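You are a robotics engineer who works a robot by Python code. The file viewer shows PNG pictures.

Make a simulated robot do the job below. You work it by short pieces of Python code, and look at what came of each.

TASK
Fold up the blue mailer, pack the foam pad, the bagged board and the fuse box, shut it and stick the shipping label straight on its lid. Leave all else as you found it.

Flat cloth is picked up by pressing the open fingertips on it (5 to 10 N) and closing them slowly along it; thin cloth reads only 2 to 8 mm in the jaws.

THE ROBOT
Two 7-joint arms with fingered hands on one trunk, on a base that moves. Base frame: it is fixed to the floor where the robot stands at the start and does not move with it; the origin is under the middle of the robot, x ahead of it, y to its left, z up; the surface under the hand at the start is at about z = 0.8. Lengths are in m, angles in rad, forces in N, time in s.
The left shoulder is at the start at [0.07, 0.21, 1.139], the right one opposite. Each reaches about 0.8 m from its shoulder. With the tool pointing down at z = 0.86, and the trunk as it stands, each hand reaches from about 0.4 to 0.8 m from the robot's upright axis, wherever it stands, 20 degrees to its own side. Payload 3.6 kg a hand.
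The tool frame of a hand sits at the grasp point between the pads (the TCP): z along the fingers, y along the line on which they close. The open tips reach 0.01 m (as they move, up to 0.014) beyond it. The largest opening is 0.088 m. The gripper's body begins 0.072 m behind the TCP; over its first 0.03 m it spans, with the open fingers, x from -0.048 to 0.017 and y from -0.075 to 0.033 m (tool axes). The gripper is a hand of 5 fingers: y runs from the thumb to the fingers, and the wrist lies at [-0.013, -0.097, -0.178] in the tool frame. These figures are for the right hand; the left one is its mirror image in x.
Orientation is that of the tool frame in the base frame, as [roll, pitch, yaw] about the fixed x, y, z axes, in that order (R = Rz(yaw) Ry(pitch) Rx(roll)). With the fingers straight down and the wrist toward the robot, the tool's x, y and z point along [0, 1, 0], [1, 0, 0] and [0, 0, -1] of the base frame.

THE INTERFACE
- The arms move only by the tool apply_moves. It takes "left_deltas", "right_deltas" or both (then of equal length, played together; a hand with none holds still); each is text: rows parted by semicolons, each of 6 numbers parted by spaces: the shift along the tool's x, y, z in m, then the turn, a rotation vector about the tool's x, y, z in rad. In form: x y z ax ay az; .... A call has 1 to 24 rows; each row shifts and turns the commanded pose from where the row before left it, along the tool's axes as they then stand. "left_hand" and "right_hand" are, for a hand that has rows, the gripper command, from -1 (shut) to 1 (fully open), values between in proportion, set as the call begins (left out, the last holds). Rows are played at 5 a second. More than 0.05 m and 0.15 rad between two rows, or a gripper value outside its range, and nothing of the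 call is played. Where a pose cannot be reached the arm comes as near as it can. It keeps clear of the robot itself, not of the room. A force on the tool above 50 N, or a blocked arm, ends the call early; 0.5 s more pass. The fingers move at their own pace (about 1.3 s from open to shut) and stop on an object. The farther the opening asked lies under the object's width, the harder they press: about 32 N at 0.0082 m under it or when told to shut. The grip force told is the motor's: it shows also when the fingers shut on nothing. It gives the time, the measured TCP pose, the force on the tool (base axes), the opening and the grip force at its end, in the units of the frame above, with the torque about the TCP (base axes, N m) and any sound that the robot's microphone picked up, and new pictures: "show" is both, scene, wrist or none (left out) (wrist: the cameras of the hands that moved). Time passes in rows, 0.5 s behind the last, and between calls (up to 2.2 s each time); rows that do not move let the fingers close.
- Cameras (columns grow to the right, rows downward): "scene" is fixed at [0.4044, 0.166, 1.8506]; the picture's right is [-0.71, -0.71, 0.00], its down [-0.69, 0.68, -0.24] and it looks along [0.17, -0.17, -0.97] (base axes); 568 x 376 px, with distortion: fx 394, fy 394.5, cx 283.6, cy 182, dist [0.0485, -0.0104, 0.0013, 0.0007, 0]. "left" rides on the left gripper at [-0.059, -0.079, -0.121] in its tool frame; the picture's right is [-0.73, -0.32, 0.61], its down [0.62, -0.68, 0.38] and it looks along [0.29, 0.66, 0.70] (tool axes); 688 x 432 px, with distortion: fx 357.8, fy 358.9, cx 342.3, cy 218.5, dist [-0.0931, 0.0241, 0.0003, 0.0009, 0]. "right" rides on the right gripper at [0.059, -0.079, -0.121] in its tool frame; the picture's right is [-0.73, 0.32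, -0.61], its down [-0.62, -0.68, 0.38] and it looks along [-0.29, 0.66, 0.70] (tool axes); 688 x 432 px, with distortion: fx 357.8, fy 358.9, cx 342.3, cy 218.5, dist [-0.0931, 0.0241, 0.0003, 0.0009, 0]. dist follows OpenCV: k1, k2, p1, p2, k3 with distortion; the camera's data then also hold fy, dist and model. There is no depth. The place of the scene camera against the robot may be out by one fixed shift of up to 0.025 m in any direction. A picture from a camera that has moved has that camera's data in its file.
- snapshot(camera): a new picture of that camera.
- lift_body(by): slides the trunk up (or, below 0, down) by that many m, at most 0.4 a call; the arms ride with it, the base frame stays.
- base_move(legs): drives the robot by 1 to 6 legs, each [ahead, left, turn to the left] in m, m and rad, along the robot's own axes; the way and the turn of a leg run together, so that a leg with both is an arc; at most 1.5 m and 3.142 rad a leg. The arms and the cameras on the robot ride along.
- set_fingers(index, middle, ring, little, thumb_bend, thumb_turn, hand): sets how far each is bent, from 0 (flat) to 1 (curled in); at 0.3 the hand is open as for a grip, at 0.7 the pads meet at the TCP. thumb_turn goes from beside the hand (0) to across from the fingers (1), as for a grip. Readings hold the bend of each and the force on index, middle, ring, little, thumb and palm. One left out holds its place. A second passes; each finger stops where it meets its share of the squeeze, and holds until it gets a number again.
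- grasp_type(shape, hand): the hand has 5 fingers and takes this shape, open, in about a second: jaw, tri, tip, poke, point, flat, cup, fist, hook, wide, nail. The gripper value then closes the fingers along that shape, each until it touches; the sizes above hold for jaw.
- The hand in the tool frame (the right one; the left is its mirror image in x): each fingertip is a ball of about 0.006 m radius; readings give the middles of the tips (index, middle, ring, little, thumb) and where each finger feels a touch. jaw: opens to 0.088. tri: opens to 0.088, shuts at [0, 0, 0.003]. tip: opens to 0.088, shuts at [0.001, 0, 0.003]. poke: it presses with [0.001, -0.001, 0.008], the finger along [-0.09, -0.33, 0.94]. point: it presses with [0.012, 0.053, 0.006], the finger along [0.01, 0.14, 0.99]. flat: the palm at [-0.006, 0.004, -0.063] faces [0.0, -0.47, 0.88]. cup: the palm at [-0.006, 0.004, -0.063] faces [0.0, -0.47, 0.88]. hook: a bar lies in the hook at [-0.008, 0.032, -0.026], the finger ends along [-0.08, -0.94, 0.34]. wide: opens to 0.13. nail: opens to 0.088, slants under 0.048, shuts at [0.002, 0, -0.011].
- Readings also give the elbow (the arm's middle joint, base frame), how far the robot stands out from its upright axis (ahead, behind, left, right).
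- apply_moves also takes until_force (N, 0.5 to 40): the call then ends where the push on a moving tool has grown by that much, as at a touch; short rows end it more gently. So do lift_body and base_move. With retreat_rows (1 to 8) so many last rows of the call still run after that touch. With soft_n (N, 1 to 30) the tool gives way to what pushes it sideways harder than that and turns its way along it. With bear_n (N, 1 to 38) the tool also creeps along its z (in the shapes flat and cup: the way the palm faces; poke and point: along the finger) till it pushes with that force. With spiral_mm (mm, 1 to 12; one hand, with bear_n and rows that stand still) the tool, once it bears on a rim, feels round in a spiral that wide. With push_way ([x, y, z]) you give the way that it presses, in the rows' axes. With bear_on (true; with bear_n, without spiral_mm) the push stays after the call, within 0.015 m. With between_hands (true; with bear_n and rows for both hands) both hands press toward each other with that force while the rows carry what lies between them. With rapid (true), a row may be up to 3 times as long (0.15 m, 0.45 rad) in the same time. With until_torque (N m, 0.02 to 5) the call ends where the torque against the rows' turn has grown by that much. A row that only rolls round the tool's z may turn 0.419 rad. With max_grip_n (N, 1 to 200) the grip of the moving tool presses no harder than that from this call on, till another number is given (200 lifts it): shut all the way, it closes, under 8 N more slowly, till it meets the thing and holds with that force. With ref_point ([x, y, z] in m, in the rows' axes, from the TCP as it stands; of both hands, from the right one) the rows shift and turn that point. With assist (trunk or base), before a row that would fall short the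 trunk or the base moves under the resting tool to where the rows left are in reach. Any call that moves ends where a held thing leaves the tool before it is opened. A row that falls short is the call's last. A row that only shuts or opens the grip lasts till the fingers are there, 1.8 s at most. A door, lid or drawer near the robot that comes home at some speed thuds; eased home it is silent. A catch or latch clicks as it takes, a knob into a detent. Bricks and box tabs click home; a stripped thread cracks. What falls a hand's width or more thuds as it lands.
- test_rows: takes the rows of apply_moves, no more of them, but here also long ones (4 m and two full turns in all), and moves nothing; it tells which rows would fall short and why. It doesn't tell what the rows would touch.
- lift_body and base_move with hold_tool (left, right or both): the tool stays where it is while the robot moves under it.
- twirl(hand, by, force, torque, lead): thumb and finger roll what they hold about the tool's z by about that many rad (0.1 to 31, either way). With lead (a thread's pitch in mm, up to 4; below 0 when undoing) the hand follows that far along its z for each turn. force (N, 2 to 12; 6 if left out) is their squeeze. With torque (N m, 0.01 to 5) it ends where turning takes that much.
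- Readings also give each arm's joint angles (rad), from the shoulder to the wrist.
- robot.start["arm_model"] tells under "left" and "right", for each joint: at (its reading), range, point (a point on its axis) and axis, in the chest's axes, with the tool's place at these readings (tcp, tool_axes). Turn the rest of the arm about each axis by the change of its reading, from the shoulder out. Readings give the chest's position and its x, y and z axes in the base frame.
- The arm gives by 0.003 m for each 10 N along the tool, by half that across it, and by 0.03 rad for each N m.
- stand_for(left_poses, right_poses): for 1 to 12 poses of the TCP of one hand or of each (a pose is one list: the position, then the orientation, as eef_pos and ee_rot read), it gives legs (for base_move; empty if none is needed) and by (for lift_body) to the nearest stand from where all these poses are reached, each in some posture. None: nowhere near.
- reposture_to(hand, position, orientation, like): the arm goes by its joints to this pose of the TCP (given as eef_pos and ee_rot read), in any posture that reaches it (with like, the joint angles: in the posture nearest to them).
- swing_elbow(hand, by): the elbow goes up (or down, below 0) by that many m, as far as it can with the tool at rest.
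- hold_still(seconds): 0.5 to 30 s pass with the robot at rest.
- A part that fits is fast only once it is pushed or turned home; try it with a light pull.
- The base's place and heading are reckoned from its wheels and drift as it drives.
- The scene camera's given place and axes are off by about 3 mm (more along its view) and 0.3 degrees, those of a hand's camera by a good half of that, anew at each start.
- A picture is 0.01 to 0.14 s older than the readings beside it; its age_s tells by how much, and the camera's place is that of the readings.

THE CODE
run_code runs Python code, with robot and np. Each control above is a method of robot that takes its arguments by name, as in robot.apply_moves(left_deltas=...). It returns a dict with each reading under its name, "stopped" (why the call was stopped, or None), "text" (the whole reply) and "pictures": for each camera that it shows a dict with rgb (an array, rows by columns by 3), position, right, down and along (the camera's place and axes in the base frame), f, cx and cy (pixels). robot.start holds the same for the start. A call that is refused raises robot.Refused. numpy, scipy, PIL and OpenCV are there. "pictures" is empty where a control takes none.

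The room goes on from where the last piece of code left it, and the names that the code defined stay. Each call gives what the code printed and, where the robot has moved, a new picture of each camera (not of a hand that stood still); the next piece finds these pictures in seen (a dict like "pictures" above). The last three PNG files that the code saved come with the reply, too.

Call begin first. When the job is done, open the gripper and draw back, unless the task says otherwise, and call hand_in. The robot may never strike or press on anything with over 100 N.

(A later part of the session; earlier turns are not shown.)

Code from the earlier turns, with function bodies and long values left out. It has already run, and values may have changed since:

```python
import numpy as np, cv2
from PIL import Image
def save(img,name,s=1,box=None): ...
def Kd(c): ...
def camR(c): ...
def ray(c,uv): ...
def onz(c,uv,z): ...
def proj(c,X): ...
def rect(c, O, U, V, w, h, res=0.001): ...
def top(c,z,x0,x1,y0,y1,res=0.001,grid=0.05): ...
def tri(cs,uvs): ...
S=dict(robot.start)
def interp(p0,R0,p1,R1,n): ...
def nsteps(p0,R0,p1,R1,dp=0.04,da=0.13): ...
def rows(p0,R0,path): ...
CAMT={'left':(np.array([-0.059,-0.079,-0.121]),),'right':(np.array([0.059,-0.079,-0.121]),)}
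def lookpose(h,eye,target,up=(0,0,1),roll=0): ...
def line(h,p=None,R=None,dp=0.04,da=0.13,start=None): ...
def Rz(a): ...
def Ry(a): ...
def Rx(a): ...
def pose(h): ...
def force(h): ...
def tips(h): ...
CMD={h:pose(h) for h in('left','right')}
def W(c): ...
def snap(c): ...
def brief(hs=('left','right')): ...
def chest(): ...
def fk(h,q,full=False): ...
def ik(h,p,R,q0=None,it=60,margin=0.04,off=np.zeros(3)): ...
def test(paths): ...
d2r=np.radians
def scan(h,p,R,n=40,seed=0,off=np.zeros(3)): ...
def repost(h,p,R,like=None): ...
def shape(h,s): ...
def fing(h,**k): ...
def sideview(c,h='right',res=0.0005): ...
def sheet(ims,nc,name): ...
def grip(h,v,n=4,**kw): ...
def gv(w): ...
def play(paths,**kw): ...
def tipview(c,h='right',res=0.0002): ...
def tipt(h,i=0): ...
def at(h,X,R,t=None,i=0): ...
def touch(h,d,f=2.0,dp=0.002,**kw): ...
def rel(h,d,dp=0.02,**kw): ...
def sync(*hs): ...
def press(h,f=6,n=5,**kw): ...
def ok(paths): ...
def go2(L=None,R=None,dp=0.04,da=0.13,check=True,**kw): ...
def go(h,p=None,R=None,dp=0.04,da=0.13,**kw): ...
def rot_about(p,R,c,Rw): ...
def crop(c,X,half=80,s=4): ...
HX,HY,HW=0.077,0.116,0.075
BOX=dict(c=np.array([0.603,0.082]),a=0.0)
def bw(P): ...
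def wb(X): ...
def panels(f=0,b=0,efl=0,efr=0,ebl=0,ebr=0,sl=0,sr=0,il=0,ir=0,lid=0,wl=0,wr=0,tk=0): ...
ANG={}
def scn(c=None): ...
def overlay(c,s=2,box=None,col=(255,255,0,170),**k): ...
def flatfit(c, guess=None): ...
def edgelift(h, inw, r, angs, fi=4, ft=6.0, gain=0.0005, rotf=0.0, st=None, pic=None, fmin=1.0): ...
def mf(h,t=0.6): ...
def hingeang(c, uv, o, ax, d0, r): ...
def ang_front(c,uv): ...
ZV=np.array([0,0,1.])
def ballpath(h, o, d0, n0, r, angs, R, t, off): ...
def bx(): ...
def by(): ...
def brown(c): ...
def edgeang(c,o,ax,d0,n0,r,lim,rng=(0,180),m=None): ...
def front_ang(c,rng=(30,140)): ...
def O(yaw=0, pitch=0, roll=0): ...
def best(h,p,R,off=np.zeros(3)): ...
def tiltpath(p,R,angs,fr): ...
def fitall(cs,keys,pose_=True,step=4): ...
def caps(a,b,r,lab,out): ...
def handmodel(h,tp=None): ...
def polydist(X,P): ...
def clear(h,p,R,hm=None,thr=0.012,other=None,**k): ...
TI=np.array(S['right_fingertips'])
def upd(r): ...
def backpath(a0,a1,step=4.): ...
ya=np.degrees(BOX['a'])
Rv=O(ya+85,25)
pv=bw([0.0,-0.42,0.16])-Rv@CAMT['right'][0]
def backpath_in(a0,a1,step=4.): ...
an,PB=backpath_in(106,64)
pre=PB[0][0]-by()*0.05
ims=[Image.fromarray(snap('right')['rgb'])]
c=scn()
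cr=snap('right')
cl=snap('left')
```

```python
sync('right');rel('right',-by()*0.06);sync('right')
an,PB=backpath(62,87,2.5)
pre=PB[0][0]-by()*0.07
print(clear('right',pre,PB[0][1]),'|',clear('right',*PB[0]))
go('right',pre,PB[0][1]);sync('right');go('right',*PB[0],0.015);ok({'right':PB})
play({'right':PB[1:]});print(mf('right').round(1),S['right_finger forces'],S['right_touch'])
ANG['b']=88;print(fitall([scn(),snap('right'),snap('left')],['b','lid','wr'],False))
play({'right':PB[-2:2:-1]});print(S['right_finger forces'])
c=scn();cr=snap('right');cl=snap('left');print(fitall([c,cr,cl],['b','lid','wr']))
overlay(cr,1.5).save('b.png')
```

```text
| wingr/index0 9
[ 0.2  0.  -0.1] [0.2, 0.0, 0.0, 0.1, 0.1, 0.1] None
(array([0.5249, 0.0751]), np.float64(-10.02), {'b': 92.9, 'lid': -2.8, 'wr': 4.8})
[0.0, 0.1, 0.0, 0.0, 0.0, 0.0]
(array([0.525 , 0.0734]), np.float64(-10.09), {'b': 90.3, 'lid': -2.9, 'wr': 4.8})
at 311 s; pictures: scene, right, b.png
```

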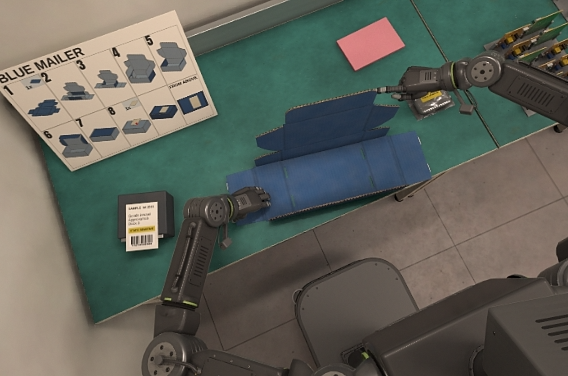

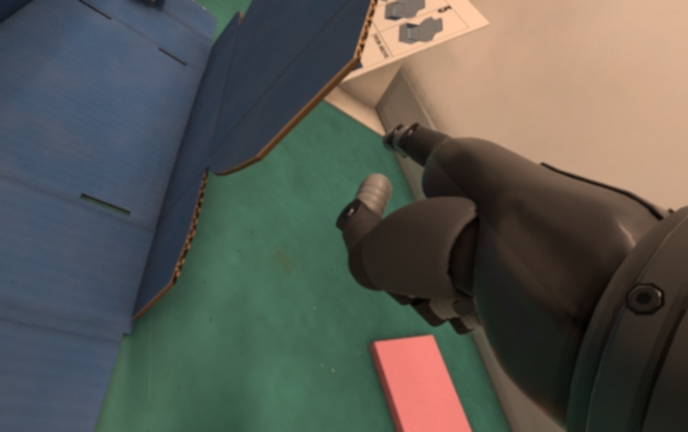

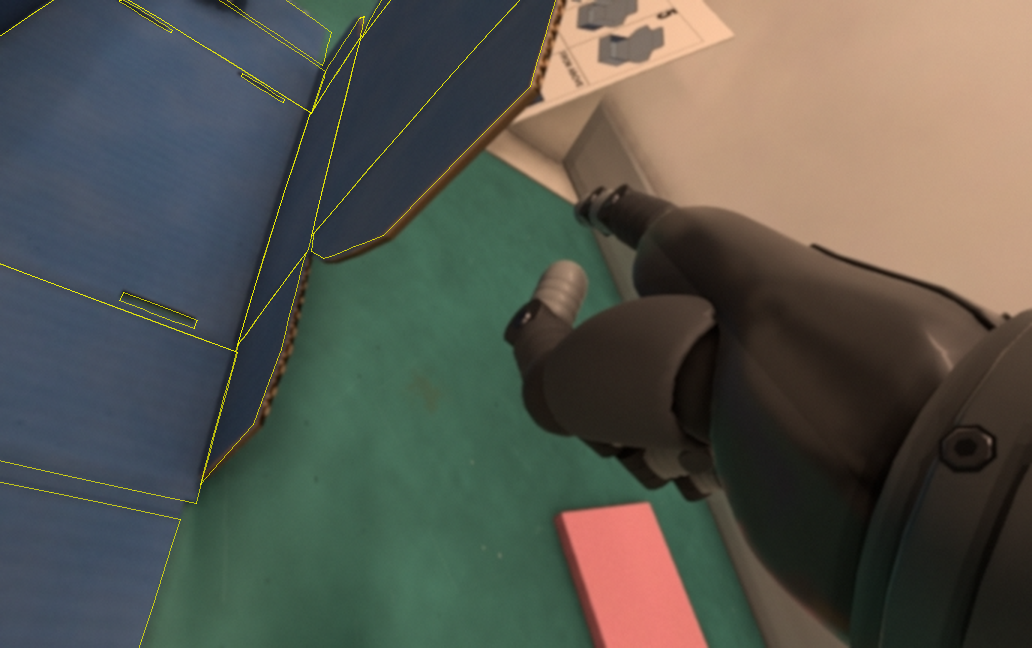

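```python
def bdir(v): return Rz(BOX['a'])@np.array(v,float)
def earpath(h,sx,sy,a0,a1,r=0.058,z=0.03,yaws=(75,75),pitch=5,step=5.,t=None,off=0.0085):
    ya=np.degrees(BOX['a']);angs=np.linspace(a0,a1,int(abs(a1-a0)/step)+2)
    o=bw([sx*HX,sy*0.1125,z])
    Rs=[O(ya-sy*np.interp(a,[0,110],yaws),pitch) for a in angs]
    return angs,ballpath(h,o,bdir([0,sy,0]),bdir([-sx,0,0]),r,angs,Rs,tipt(h,0) if t is None else t,off)
def unhold(h,dz=0.03):
    sync(h);play({h:line(h,CMD[h][0]+[0,0,dz+0.008],None,0.01)});sync(h)
def hold(h,P,R,f=14,i=1,dz=0.015):
    go(h,*at(h,bw([P[0],P[1],0.006+dz]),R,i=i));sync(h)
    touch(h,[0,0,-dz-0.008],2.5,0.002);press(h,f)
sync('right');rel('right',-by()*0.07);sync('right')
ya=np.degrees(BOX['a']);Rh=O(ya-75,-3)
unhold('left');hold('left',[0.0,0.03],Rh);brief('left')
an,PE=earpath('right',1,-1,-12,120,yaws=(72,85),pitch=10)
for a,(p,R) in list(zip(an,PE))[::4]: print(round(a),clear('right',p,R,ebr=max(0,a)),'|',best('right',p,R))
```

```text
>> stopped in row 10 (left hand): the force on the tool changed by as much as was asked; the commanded pose now lies on the row's line, as far along as the tool got
left [0.5166 0.1505 0.8129] rv [  1.8   1.1 -84.9] F [-2.6  2.8 15.4] w 0.0876 ff [0.0, 14.8, 0.0, 0.0, 0.1, 0.0] q [ 0.86  0.66 -1.2   1.67  1.39 -1.01 -0.68]
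-12 backearr/index1 5 | m 0.63 [ 0.65  1.   -0.97  1.45  1.89 -0.78 -1.12]
8 backearr/index1 -3 | m 0.66 [ 0.62  1.05 -0.98  1.52  1.91 -0.75 -1.13]
27 backearr/index2 1 | m 0.67 [ 0.6   1.08 -0.99  1.57  1.92 -0.75 -1.14]
47 backearr/index2 1 | m 0.67 [ 0.59  1.09 -1.    1.62  1.91 -0.74 -1.14]
66 backearr/index2 1 | m 0.69 [ 1.02  1.13 -1.58  1.66  2.18 -0.56 -1.27]
86 backearr/index2 1 | m 0.72 [ 1.03  1.1  -1.6   1.67  2.14 -0.56 -1.25]
105 backearr/index2 1 | m 0.74 [ 1.05  1.04 -1.61  1.65  2.12 -0.58 -1.23]
at 319 s; pictures: scene, right, left
```

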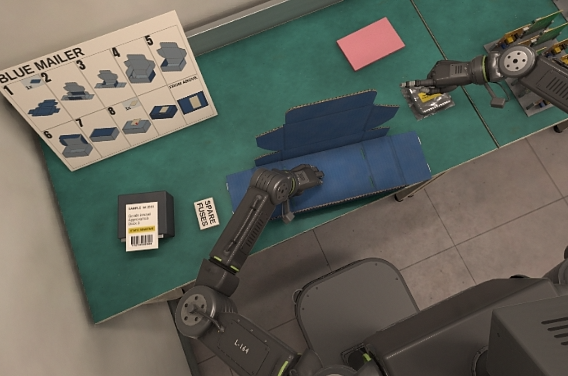

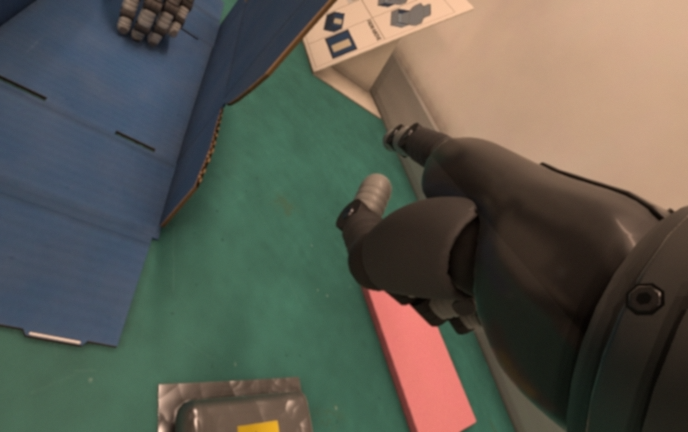

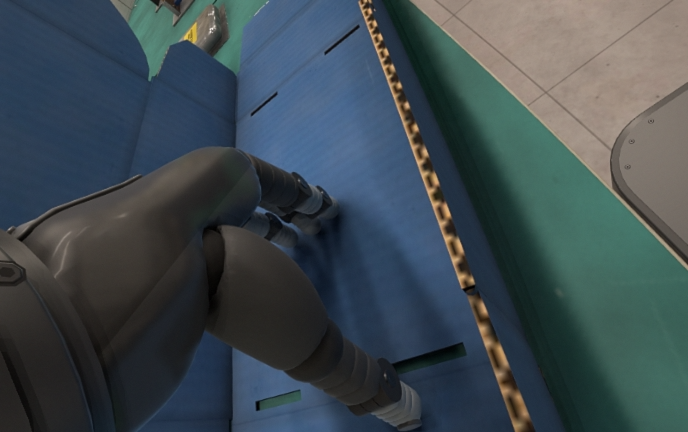

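```python
def fitview(keys,hs=('right',),pose_=True,sv=True):
    cs=[scn()]+[snap(h) for h in hs];print(fitall(cs,keys,pose_))
    if sv: overlay(cs[1],1.5).save('b.png')
    return cs
fitview(['b'],sv=False)
an,PE=earpath('right',1,-1,-14,120,yaws=(72,85),pitch=10)
sync('right');pre=PE[0][0]-by()*0.035
go('right',pre+[0,0,0.06],PE[0][1]);sync('right');go('right',pre,None,0.02);go('right',*PE[0],0.02)
ok({'right':PE})
for i0,i1 in((1,10),(10,19),(19,len(PE))):
    play({'right':PE[i0:i1]});print(round(an[i1-1]),mf('right').round(1),S['right_finger forces'],S['right_touch'])
Image.fromarray(snap('right')['rgb']).save('a.png')
play({'right':PE[-2:15:-1]})
sync('right');rel('right',-by()*0.04+[0,0,0.04])
ANG['ebr']=88;cs=fitview(['b','ebr'])
```

```text
(array([0.5231, 0.0747]), np.float64(-9.77), {'b': 89.8})
31 [ 0.9 -1.2 -0.3] [0.8, 0.0, 0.0, 0.1, 0.0, 0.0] [[0.0125, 0.0819, -0.0214], None, None, None, None]
75 [ 0.2 -0.6 -0. ] [0.4, 0.0, 0.0, 0.0, 0.1, 0.1] [[0.0179, 0.0832, -0.0147], None, None, None, None]
120 [-1.5  0.2  0.4] [3.3, 0.0, 0.0, 0.0, 0.0, 0.0] [[0.006, 0.0919, -0.0296], None, None, None, None]
(array([0.5237, 0.0744]), np.float64(-9.68), {'b': 76.2, 'ebr': 94.9})
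at 335 s; pictures: scene, right, a.png, b.png
```

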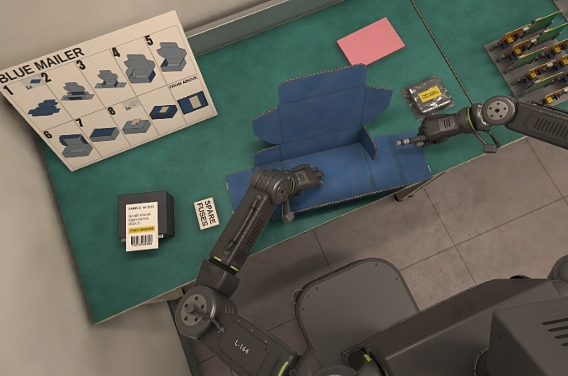

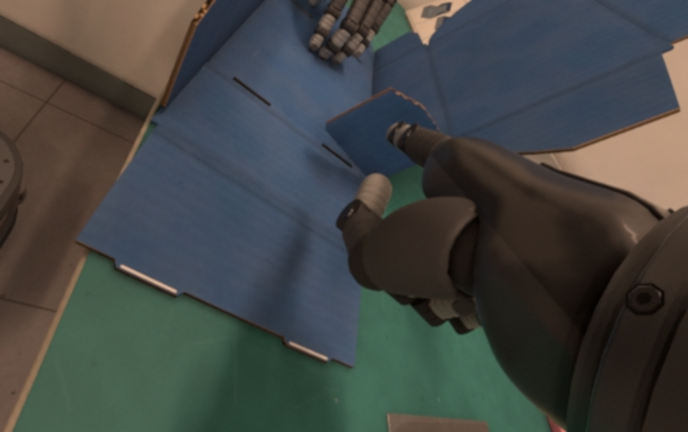

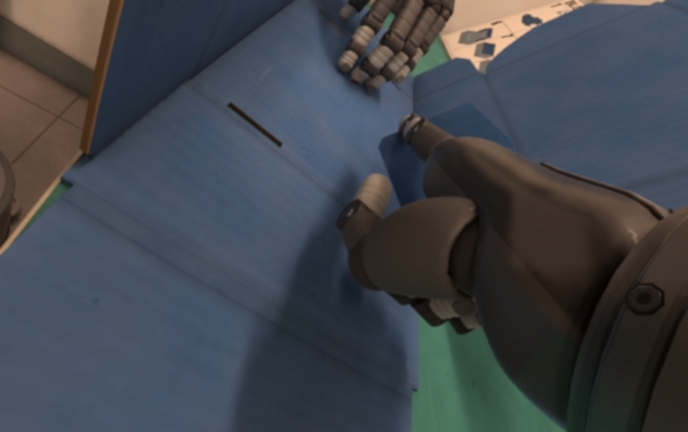

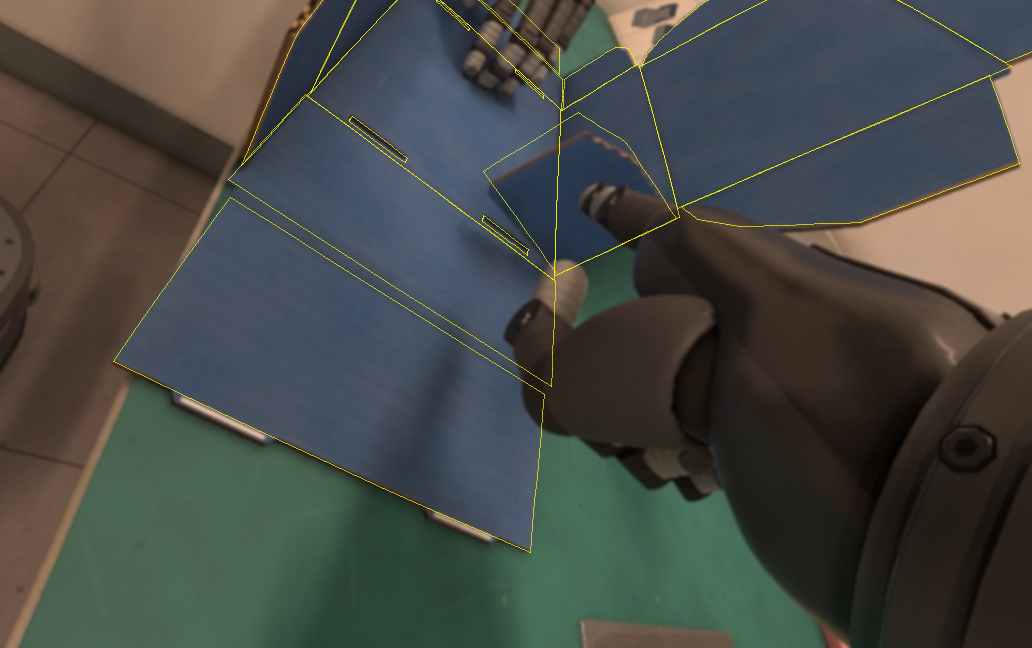

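```python
from scipy.optimize import least_squares
def fitpts(obs,keys,pose_=False):
    # obs: (camera, panel, vertex index, (u,v))
    def setv(v):
        if pose_: BOX['c']=v[:2]/1000;BOX['a']=d2r(v[2]);v=v[3:]
        for k,x in zip(keys,v): ANG[k]=float(x)
    def res(v):
        setv(v);PP=panels(**ANG)
        return np.concatenate([proj(c,PP[p][i] if np.ndim(i)==0 else PP[p][list(i)].mean(0))[0]-np.array(uv) for c,p,i,uv in obs])
    x0=np.r_[(np.r_[BOX['c']*1000,np.degrees(BOX['a'])] if pose_ else []),[ANG.get(k,0) for k in keys]]
    r=least_squares(res,x0,diff_step=1e-4,x_scale=1.);setv(r.x);return r.x.round(1),res(r.x).round(1)
print(fitpts([(cs[1],'backearr',4,np.array([490,188])/1.5),(cs[1],'backearr',3,np.array([585,133])/1.5)],['ebr']))
an,PE=earpath('right',-1,-1,-16,121,yaws=(75,95),pitch=10)
for a,(p,R) in list(zip(an,PE))[::4]: print(round(a),clear('right',p,R,efr=max(0,a)),'|',best('right',p,R))
```

```text
(array([80.4]), array([-7.4,  1.7, -3.9, -1.4]))
-16  | m 0.39 [ 0.88  1.44 -1.72  2.12  1.89 -0.23 -1.08]
4 frontearr/index2 -1 | m 0.46 [ 0.88  1.42 -1.67  2.05  2.03 -0.29 -1.2 ]
23 frontearr/index2 -1, innerr/middle0 12 | m 0.56 [-0.01  1.21 -0.54  1.95  1.76 -0.68 -1.1 ]
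43 frontearr/index2 -0, innerr/middle0 12 | m 0.65 [ 0.47  1.25 -1.05  1.86  1.95 -0.63 -1.22]
62 frontearr/index2 0, innerr/middle0 12 | m 0.70 [ 0.96  1.2  -1.57  1.77  2.17 -0.58 -1.37]
82 frontearr/index2 1, innerr/middle0 12 | m 0.70 [ 0.98  1.12 -1.57  1.71  2.16 -0.65 -1.38]
101 frontearr/index2 2, sider/middle0 12 | m 0.71 [ 1.01  1.05 -1.57  1.66  2.15 -0.7  -1.38]
121 frontearr/index2 2, backearr/palm 12, sider/middle0 12 | m 0.72 [ 1.02  1.01 -1.58  1.66  2.11 -0.69 -1.34]
at 335 s; pictures: none, as the robot has not moved
```

```python
sync('right');pre=PE[0][0]-by()*0.035
go('right',bw([-0.05,-0.27,0.09]),PE[0][1])
go('right',pre+[0,0,0.06],PE[0][1]);sync('right');go('right',pre,None,0.02);go('right',*PE[0],0.02)
ok({'right':PE});ims=[]
for i0,i1 in((1,10),(10,18),(18,22),(22,25),(25,len(PE))):
    play({'right':PE[i0:i1]});print(round(an[i1-1]),mf('right').round(1),S['right_finger forces'],S['right_touch'])
    ims.append(Image.fromarray(snap('right')['rgb']))
    if S['right_finger forces'][0]>4: break
sheet(ims[-4:],2,'a.png')
play({'right':PE[i1-2:15:-1]})
sync('right');rel('right',-by()*0.06+[0,0,0.03]+bx()*0.02)
ANG['efr']=86;cs=fitview(['b','f'])
```

```text
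28 [-1.3 -0.2  0.2] [1.1, 0.0, 0.0, 0.0, 0.1, 0.0] [[0.0027, 0.0913, -0.0258], None, None, None, None]
67 [-0.3 -0.6  0.3] [0.6, 0.1, 0.0, 0.0, 0.0, 0.1] [[0.0118, 0.085, -0.0169], None, None, None, None]
87 [ 0.2 -0.3  0.1] [0.7, 0.0, 0.0, 0.1, 0.0, 0.0] [[0.0082, 0.0879, -0.0209], None, None, None, None]
101 [-0.2 -0.6  0.2] [0.5, 0.1, 0.0, 0.1, 0.1, 0.0] [[0.0076, 0.0879, -0.0208], None, None, None, None]
121 [ 0.1 -0.6 -0. ] [0.5, 0.0, 0.0, 0.1, 0.1, 0.0] [[0.0084, 0.0846, -0.017], None, None, None, None]
(array([0.5222, 0.0749]), np.float64(-9.71), {'b': 75.7, 'f': 78.2})
at 359 s; pictures: scene, right, a.png, b.png
```

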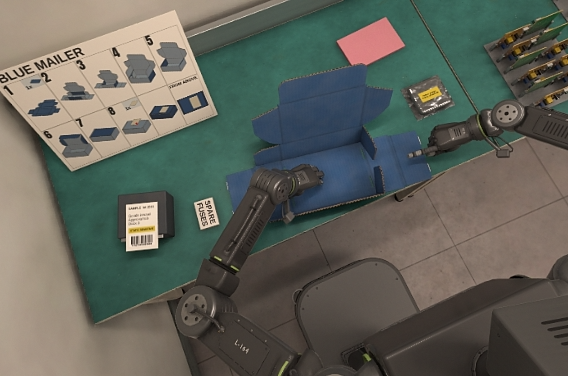

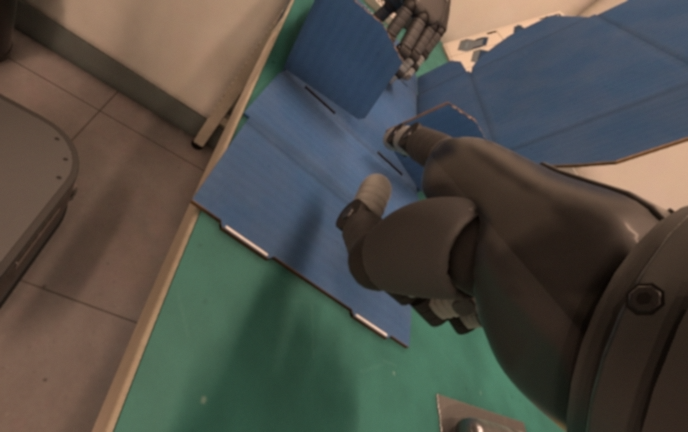

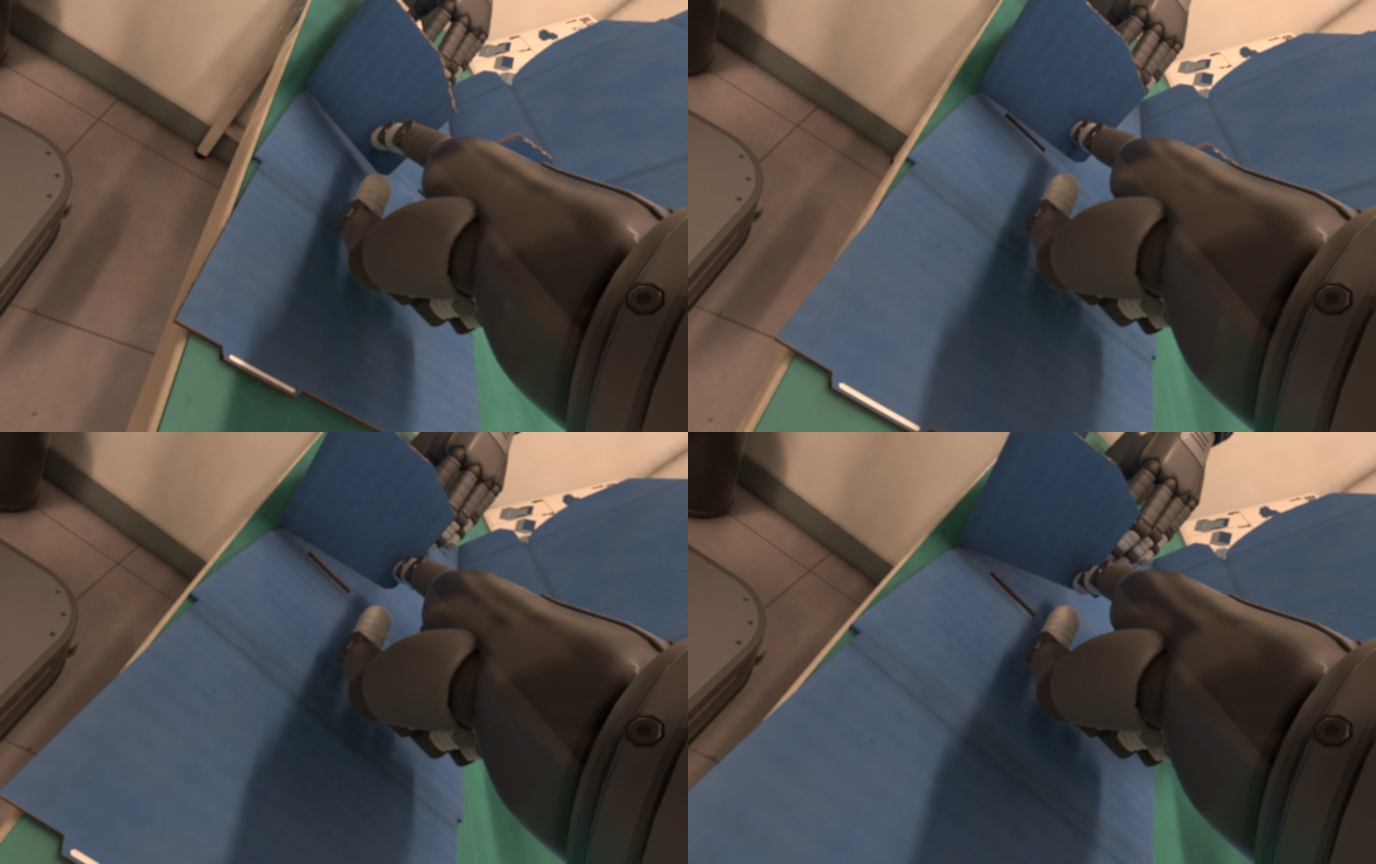

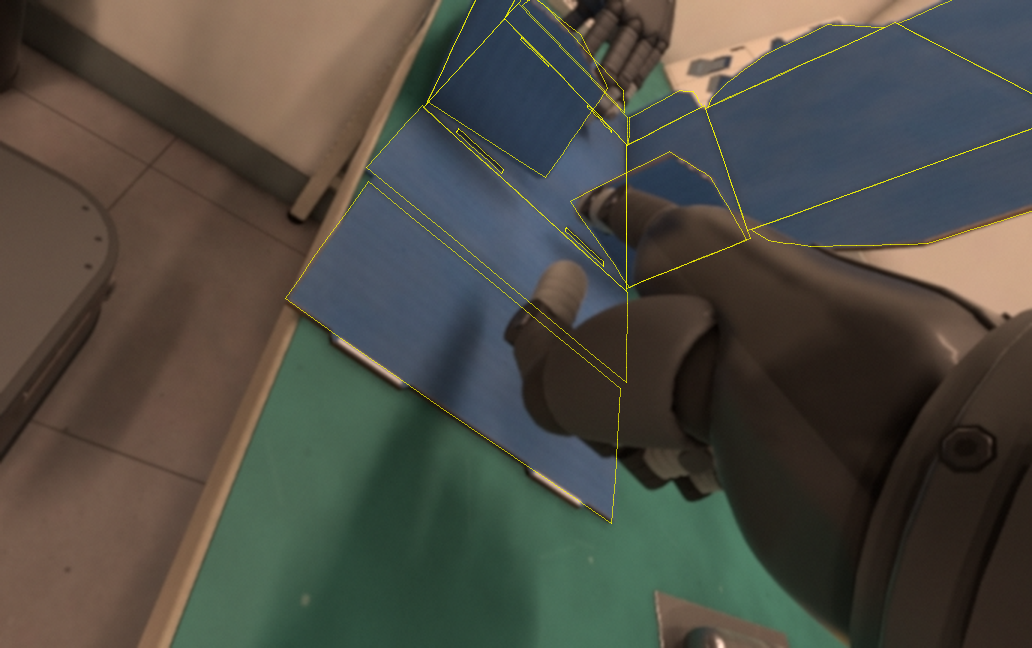

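```python
def earpath2(h,sx,sy,a0,a1,wall,r=0.055,v=0.028,yaws=(75,75),pitch=8,step=5.,off=0.0085):
    ya=np.degrees(BOX['a']);angs=np.linspace(a0,a1,int(abs(a1-a0)/step)+2);t=d2r(wall)
    d=bdir([sx*np.cos(t),0,np.sin(t)]);n=bdir([-sx*np.sin(t),0,np.cos(t)])
    o=bw([sx*HX,sy*0.1125,0])+d*v
    Rs=[O(ya-sy*np.interp(a,[0,110],yaws),pitch) for a in angs]
    return angs,ballpath(h,o,bdir([0,sy,0]),n,r,angs,Rs,tipt(h,0),off)
def runpath(h,PE,an,cuts,fmax=4,back=None):
    ok({h:PE});i0=1
    for i1 in list(cuts)+[len(PE)]:
        if i1<=i0: continue
        r=play({h:PE[i0:i1]});i0=i1
        print(round(an[i1-1]),force(h).round(1),S[h+'_finger forces'])
        if r['stopped'] or max(S[h+'_finger forces'])>fmax: print('halt');break
    if back is not None: play({h:PE[i0-2:back:-1] if back>=0 else PE[i0-2::-1]})
    return i0
for sx,wall,a1,yw in((-1,78,126,(75,95)),(1,76,124,(72,85))):
    an,PE=earpath2('right',sx,-1,68,a1,wall,yaws=yw)
    sync('right');go('right',PE[0][0]-by()*0.02,PE[0][1],0.02);sync('right');go('right',*PE[0],0.02)
    runpath('right',PE,an,[8,11],back=-1);sync('right');rel('right',-by()*0.03)
pv=bw([-0.01,-0.30,0.19])-O(ya+85,-5)@CAMT['right'][0];go('right',pv,O(ya+85,-5))
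ANG['efr']=90;ANG['ebr']=90;cs=fitview(['b','f']);overlay(cs[1],2).save('b.png')
```

```text
102 [0.5 0.1 0.2] [0.6, 0.0, 0.1, 0.1, 0.1, 0.0]
116 [-0.8 -0.2  0.3] [0.7, 0.0, 0.1, 0.1, 0.0, 0.1]
126 [ 0.3 -0.2  0.3] [0.6, 0.0, 0.1, 0.0, 0.1, 0.1]
101 [0.  1.1 0.2] [0.3, 0.0, 0.1, 0.0, 0.1, 0.1]
115 [-0.3  0.4 -0.1] [0.5, 0.0, 0.0, 0.0, 0.0, 0.1]
124 [-1.2 -1.   0.3] [0.7, 0.2, 0.0, 0.0, 0.0, 0.0]
(array([0.5233, 0.0751]), np.float64(-9.78), {'b': 77.5, 'f': 78.0})
at 382 s; pictures: scene, right, b.png
```

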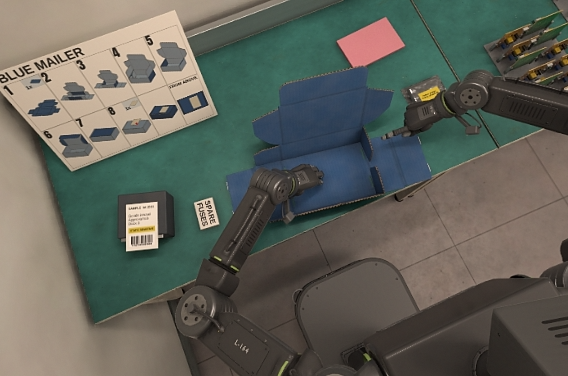

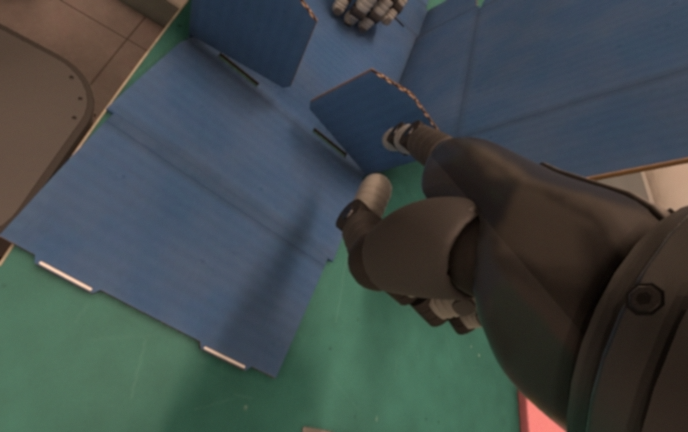

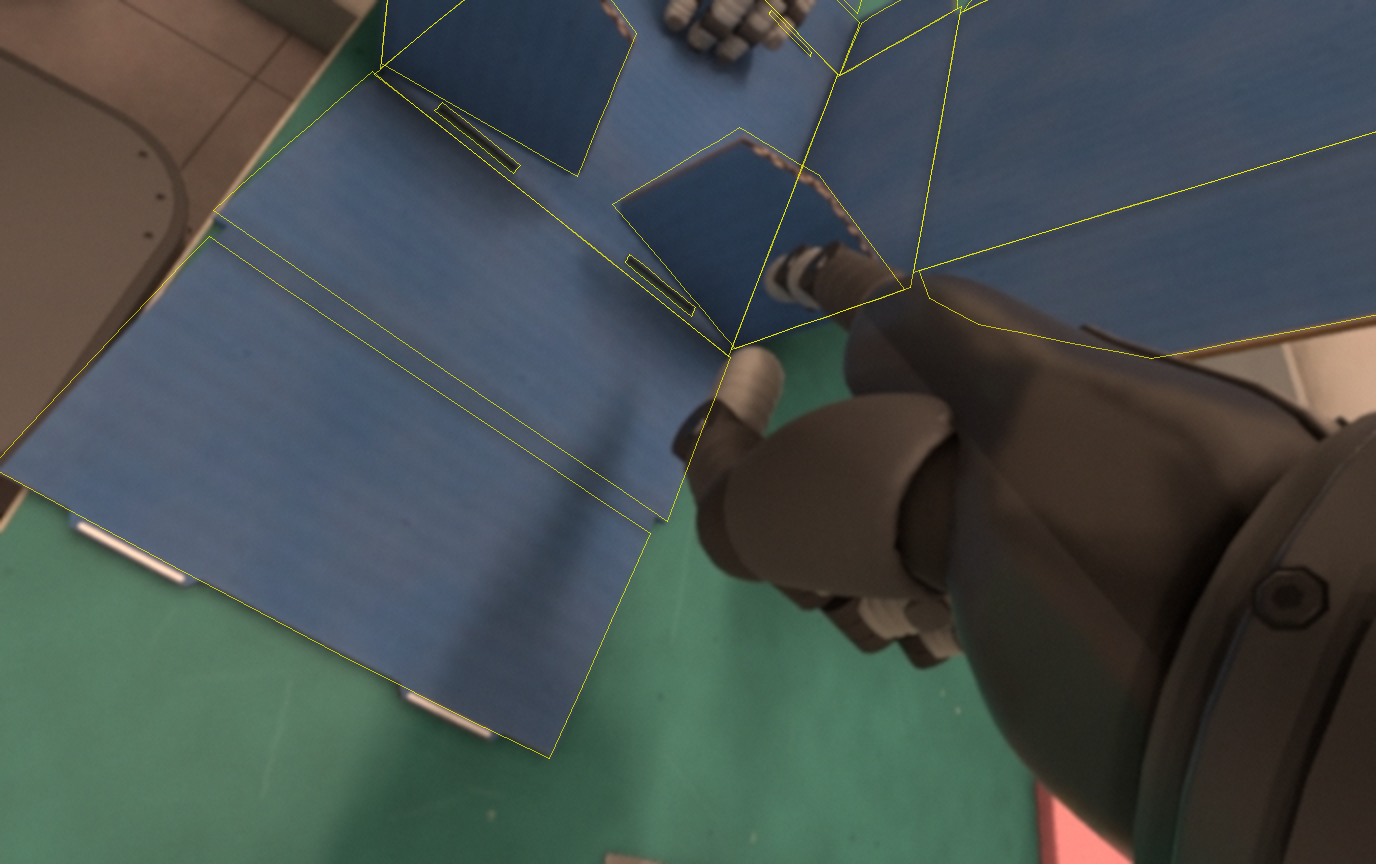

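```python
ANG.update(efr=89,ebr=88)
sync('right');rel('right',[0,0,0.05]);shape('right','point');print(S['right_fingertips'])
unhold('left',0.04);go('left',bw([-0.02,0.2,0.14]),O(ya-75,0))
shape('left','point');fing('left',index=0.0,middle=1,ring=1,little=1,thumb_bend=1,thumb_turn=0.9);print(S['left_fingertips'])
for yaw,pit in((60,-3),(75,-8),(45,-5)):
    R=O(ya+yaw,pit);p,_=at('right',bw([0.0,0.0,0.006]),R);print(yaw,clear('right',p,R,thr=0.025),best('right',p,R))
for sx,wall,yw in((-1,80,(70,90)),(1,80,(68,80))):
    an,PE=earpath2('left',sx,1,-14,126,wall,yaws=yw)
    for a,(p,R) in list(zip(an,PE))[::7]: print(sx,round(a),clear('left',p,R,**{'efl' if sx<0 else 'ebl':max(a,0)}),'|',best('left',p,R))
```

```text
[[0.0123, 0.0533, -0.0001], [-0.0085, -0.006, -0.048], [-0.0212, -0.0086, -0.053], [-0.0307, -0.0083, -0.056], [0.0151, 0.0257, -0.0222]]
[[-0.0099, 0.0805, -0.02], [0.0074, -0.0056, -0.0484], [0.021, -0.0082, -0.0527], [0.0308, -0.0088, -0.0557], [-0.0129, 0.0302, -0.0284]]
60 base/index2 -1, table/index2 2, frontearr/flange 16 m 0.58 [ 1.23  0.71 -1.8   1.93  0.79 -0.74  0.65]
75 base/index2 -1, table/index2 2 m 0.69 [ 1.36  0.65 -1.87  1.79  1.22 -0.69  0.13]
45 base/index2 -1, table/index2 2, frontearr/flange 22 m 0.52 [ 1.38  0.62 -1.99  2.    0.62 -0.88  1.19]
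-1 -14  | m 0.63 [ 0.54  1.22 -1.07  1.79  1.97 -0.78 -1.32]
-1 20 frontearl/index2 0 | m 0.54 [ 1.19  1.14 -1.79  1.64  2.32 -0.72 -1.55]
-1 54 frontearl/index2 1 | m 0.55 [ 1.17  1.   -1.7   1.48  2.3  -0.86 -1.57]
-1 87 frontearl/index2 1 | m 0.46 [ 1.17  0.88 -1.65  1.38  2.27 -0.96 -1.58]
-1 121 frontearl/index2 2 | m 0.45 [ 1.17  0.81 -1.65  1.39  2.23 -0.96 -1.56]
1 -14 backearl/index0 -3 | m 0.40 [ 1.13  0.6  -1.49  0.8   2.29 -1.01 -1.57]
1 20 backearl/index1 -4 | m 0.44 [ 1.13  0.73 -1.54  1.    2.3  -0.97 -1.54]
1 54 backearl/index2 1 | m 0.47 [ 1.15  0.79 -1.58  1.15  2.29 -0.94 -1.52]
1 87 backearl/index2 1 | m 0.49 [ 1.16  0.79 -1.6   1.24  2.26 -0.92 -1.49]
1 121 backearl/index2 2 | m 0.50 [ 1.16  0.72 -1.6   1.24  2.23 -0.91 -1.46]
at 389 s; pictures: scene, right, left
```

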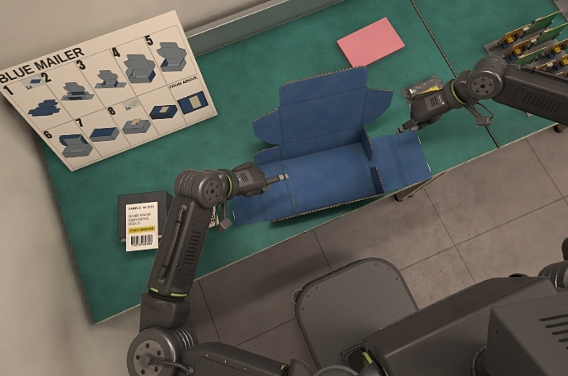

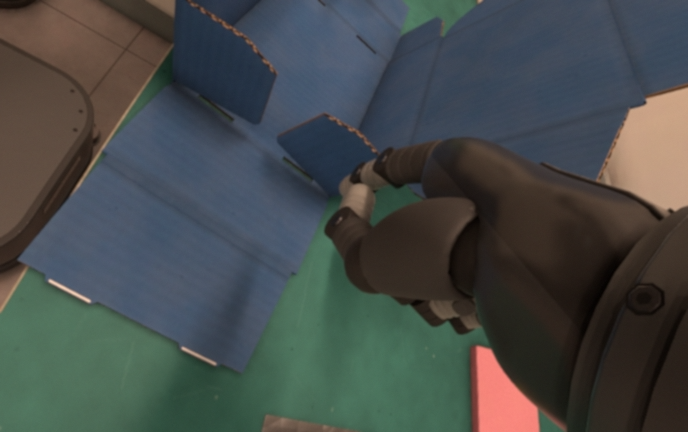

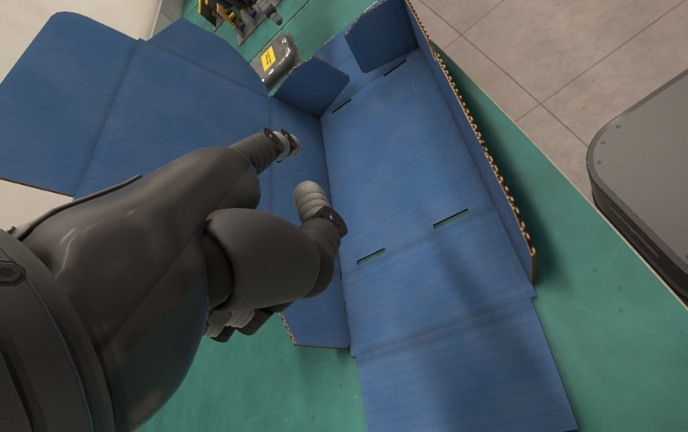

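```python
sync();RhR=O(ya+75,-8)
go('right',*at('right',bw([0.0,-0.02,0.12]),RhR));sync('right')
hold('right',[0.0,0.0],RhR,12,i=0);brief('right')
cs=fitview(['b','f'],('left',),sv=False)
an,PE=earpath2('left',-1,1,-16,125,ANG['f'],yaws=(70,90))
pre=PE[0][0]+by()*0.03
go('left',pre+[0,0,0.08],PE[0][1]);sync('left');go('left',pre,None,0.02);sync('left');go('left',*PE[0],0.02)
runpath('left',PE,an,[10,18,23,26],back=16)
sync('left');rel('left',by()*0.06+[0,0,0.03]+bx()*0.01)
ANG['efl']=88;cs=fitview(['b','f'],('left',))
```

```text
>> stopped in row 12 (right hand): the force on the tool changed by as much as was asked; the commanded pose now lies on the row's line, as far along as the tool got
right [0.5134 0.0224 0.8143] rv [-3.7  6.  65.1] F [-1.7 -1.6 12.1] w 0.0805 ff [11.4, 0.0, 0.0, 0.0, 0.0, 0.1] q [ 1.32  0.66 -1.84  1.78  1.21 -0.68  0.11]
(array([0.5247, 0.0755]), np.float64(-10.13), {'b': 77.5, 'f': 78.9})
ERR left [ 0.0043  0.0004 -0.0003] 0.0019999999999997936
28 [-0.5  0.9 -0.2] [1.0, 0.0, 0.0, 0.0, 0.0, 0.0]
67 [-0.   0.6 -0.6] [0.3, 0.0, 0.0, 0.0, 0.0, 0.0]
91 [ 0.4  0.5 -0.4] [0.5, 0.0, 0.0, 0.1, 0.0, 0.0]
106 [ 0.3 -0.5  0.1] [0.7, 0.1, 0.0, 0.0, 0.0, 0.0]
125 [1.1 1.  0.8] [0.9, 0.0, 0.1, 0.0, 0.0, 0.0]
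(array([0.525 , 0.0747]), np.float64(-10.21), {'b': 77.6, 'f': 77.6})
at 415 s; pictures: scene, right, left, b.png
```

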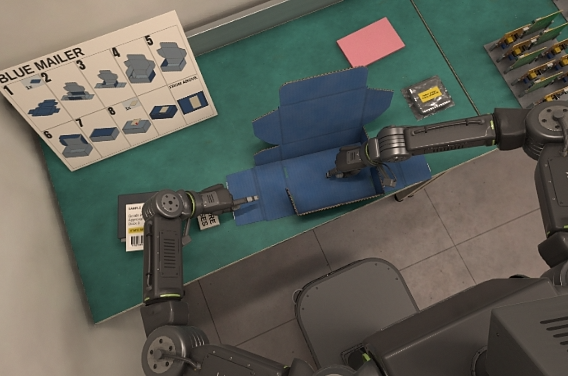

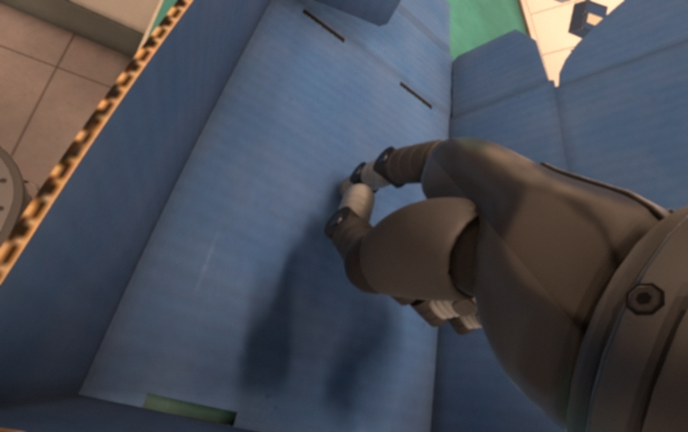

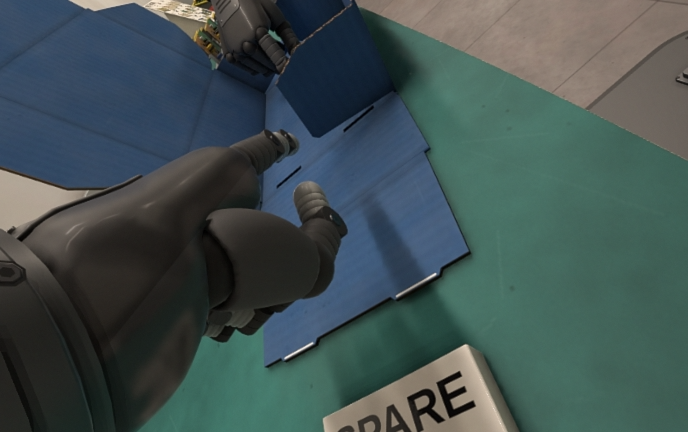

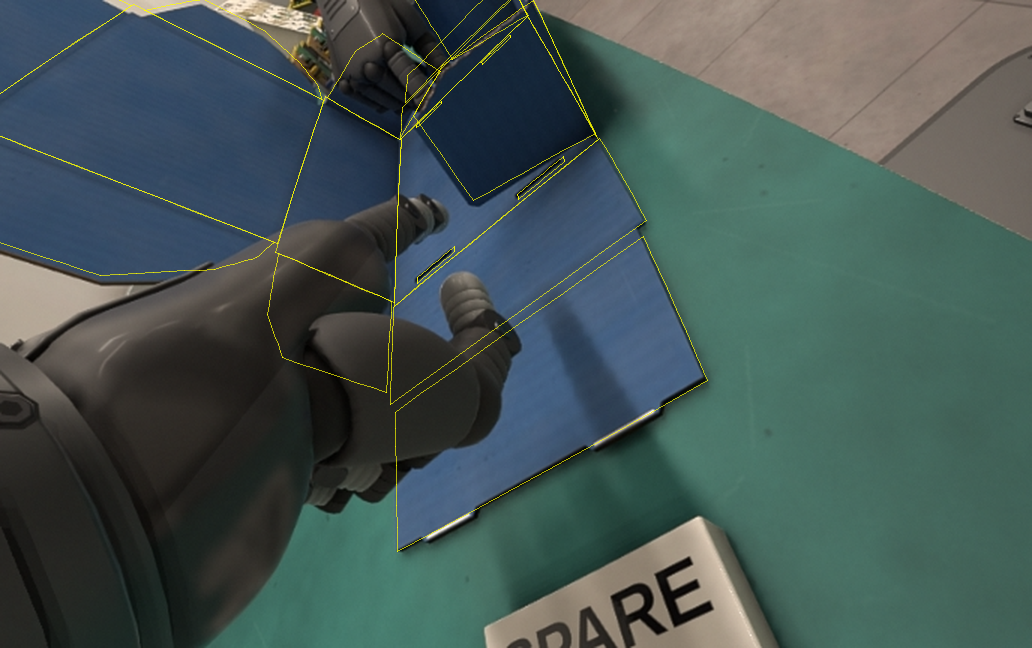

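```python
an,PE=earpath2('left',1,1,-24,127,80,yaws=(70,80))
pre=PE[0][0]+by()*0.03
for p in(pre+[0,0,0.06],pre,PE[0][0]): print(clear('left',p,PE[0][1]))
sync('left');go('left',pre+[0,0,0.06]+by()*0.02,PE[0][1]);sync('left');go('left',pre,None,0.02);sync('left');go('left',*PE[0],0.02)
runpath('left',PE,an,[12,20,25,28],back=18)
sync('left');rel('left',by()*0.03)
an,PE=earpath2('left',-1,1,68,130,78,yaws=(70,90))
sync('left');go('left',PE[0][0]+by()*0.02,PE[0][1],0.02);sync('left');go('left',*PE[0],0.02)
runpath('left',PE,an,[11],back=-1);sync('left');rel('left',by()*0.03)
Rv=O(ya-80,-3);go('left',bw([-0.02,0.30,0.2])-Rv@CAMT['left'][0],Rv)
ANG['efl']=90;ANG['ebl']=90;cs=fitview(['b','f'],('left',));overlay(cs[1],2).save('b.png')
```

```text
innerl/thumb1 11
backearl/index0 4, innerl/thumb1 11
30 [ 0.6  0.4 -1.6] [0.7, 0.1, 0.1, 0.0, 0.0, 0.1]
69 [ 1.4  1.1 -0.1] [1.3, 0.1, 0.0, 0.0, 0.0, 0.0]
93 [-0.2  0.5  0.6] [0.9, 0.0, 0.1, 0.1, 0.0, 0.0]
108 [-0.9  1.  -0.3] [1.0, 0.0, 0.0, 0.0, 0.0, 0.1]
127 [-0.1  0.4 -0.2] [0.9, 0.1, 0.0, 0.0, 0.0, 0.1]
116 [1.  0.6 0.1] [0.5, 0.0, 0.1, 0.1, 0.1, 0.0]
130 [0.  1.1 0.2] [0.7, 0.0, 0.0, 0.1, 0.1, 0.0]
(array([0.5258, 0.0744]), np.float64(-10.1), {'b': 76.8, 'f': 76.0})
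at 445 s; pictures: scene, right, left, b.png
```

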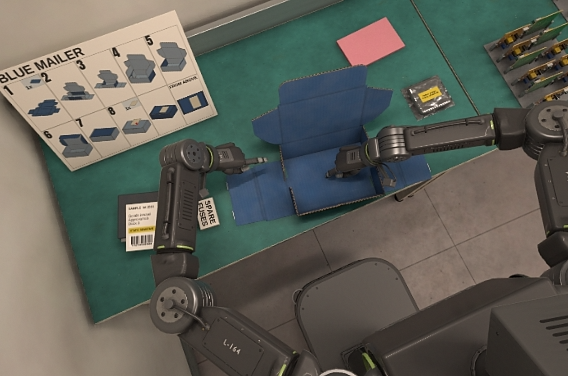

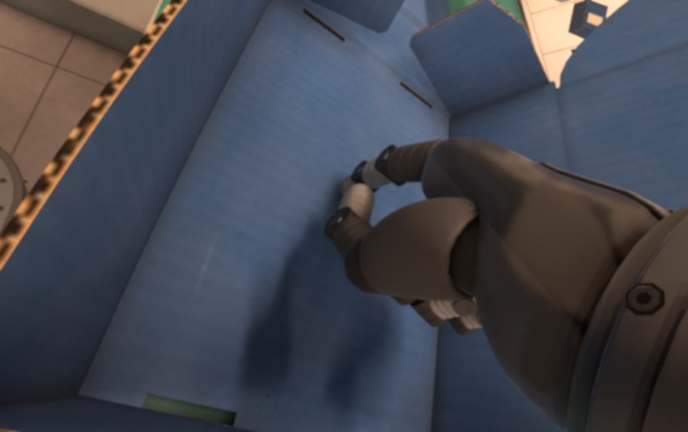

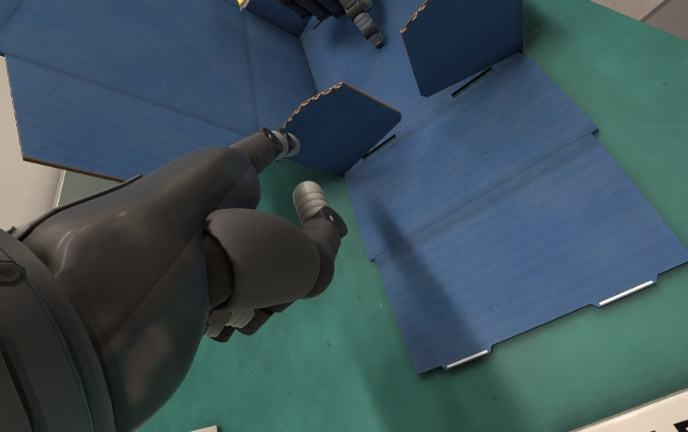

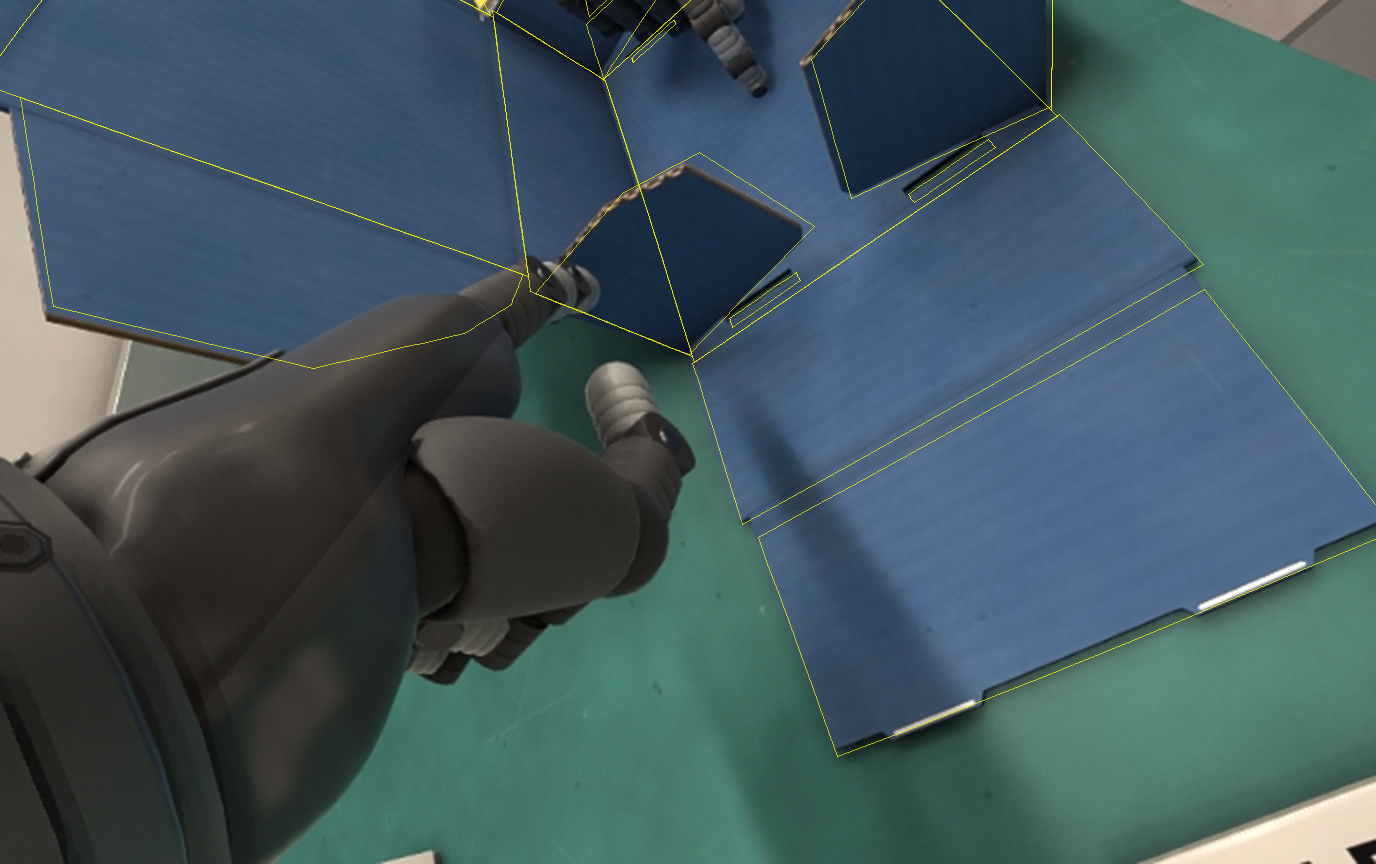

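```python
ANG.update(efl=89,ebl=86)
def wallpath(h,sx,y,a0,a1,R,r=0.055,step=2.5,off=0.0085):
    angs=np.linspace(a0,a1,int(abs(a1-a0)/step)+2)
    return angs,ballpath(h,bw([sx*HX,y,0]),bdir([sx,0,0]),ZV,r,angs,R,tipt(h,0),off)
ya=np.degrees(BOX['a'])
an,PE=wallpath('left',1,0.103,66,86.5,O(ya-82,12),r=0.05)
pre=PE[0][0]+by()*0.04
for p,b in((pre+by()*0.06+[0,0,0.02],77),(pre,77),(PE[0][0],77),(PE[-1][0],87)): print(clear('left',p,PE[0][1],b=b),best('left',p,PE[0][1]))
an2,PE2=wallpath('left',-1,0.085,62,94,O(ya-60,8),r=0.055)
for p,b in((PE2[0][0],77),(PE2[-1][0],92)): print(clear('left',p,PE2[0][1],f=b),best('left',p,PE2[0][1]))
```

```text
FAIL 0.028 [ 1.33  0.38 -2.28  0.3  -0.    1.37  1.11]
 FAIL 0.014 [ 1.23  0.26 -1.9   0.2   2.79 -1.37 -1.96]
backearl/index1 5, back/index1 5 FAIL 0.004 [ 1.17  0.2  -1.35  0.19  2.23 -1.37 -1.88]
backearl/index1 -1, back/index1 -1, wingl/index0 7, lid/index1 11 m 0.18 [ 1.16  0.42 -1.45  0.61  2.3  -1.23 -1.73]
 m 0.40 [ 0.22  1.12 -0.75  2.11  1.38 -0.73 -0.64]
front/index2 -1 m 0.47 [ 0.84  1.18 -1.39  2.05  1.52 -0.54 -0.6 ]
at 445 s; pictures: none, as the robot has not moved
```

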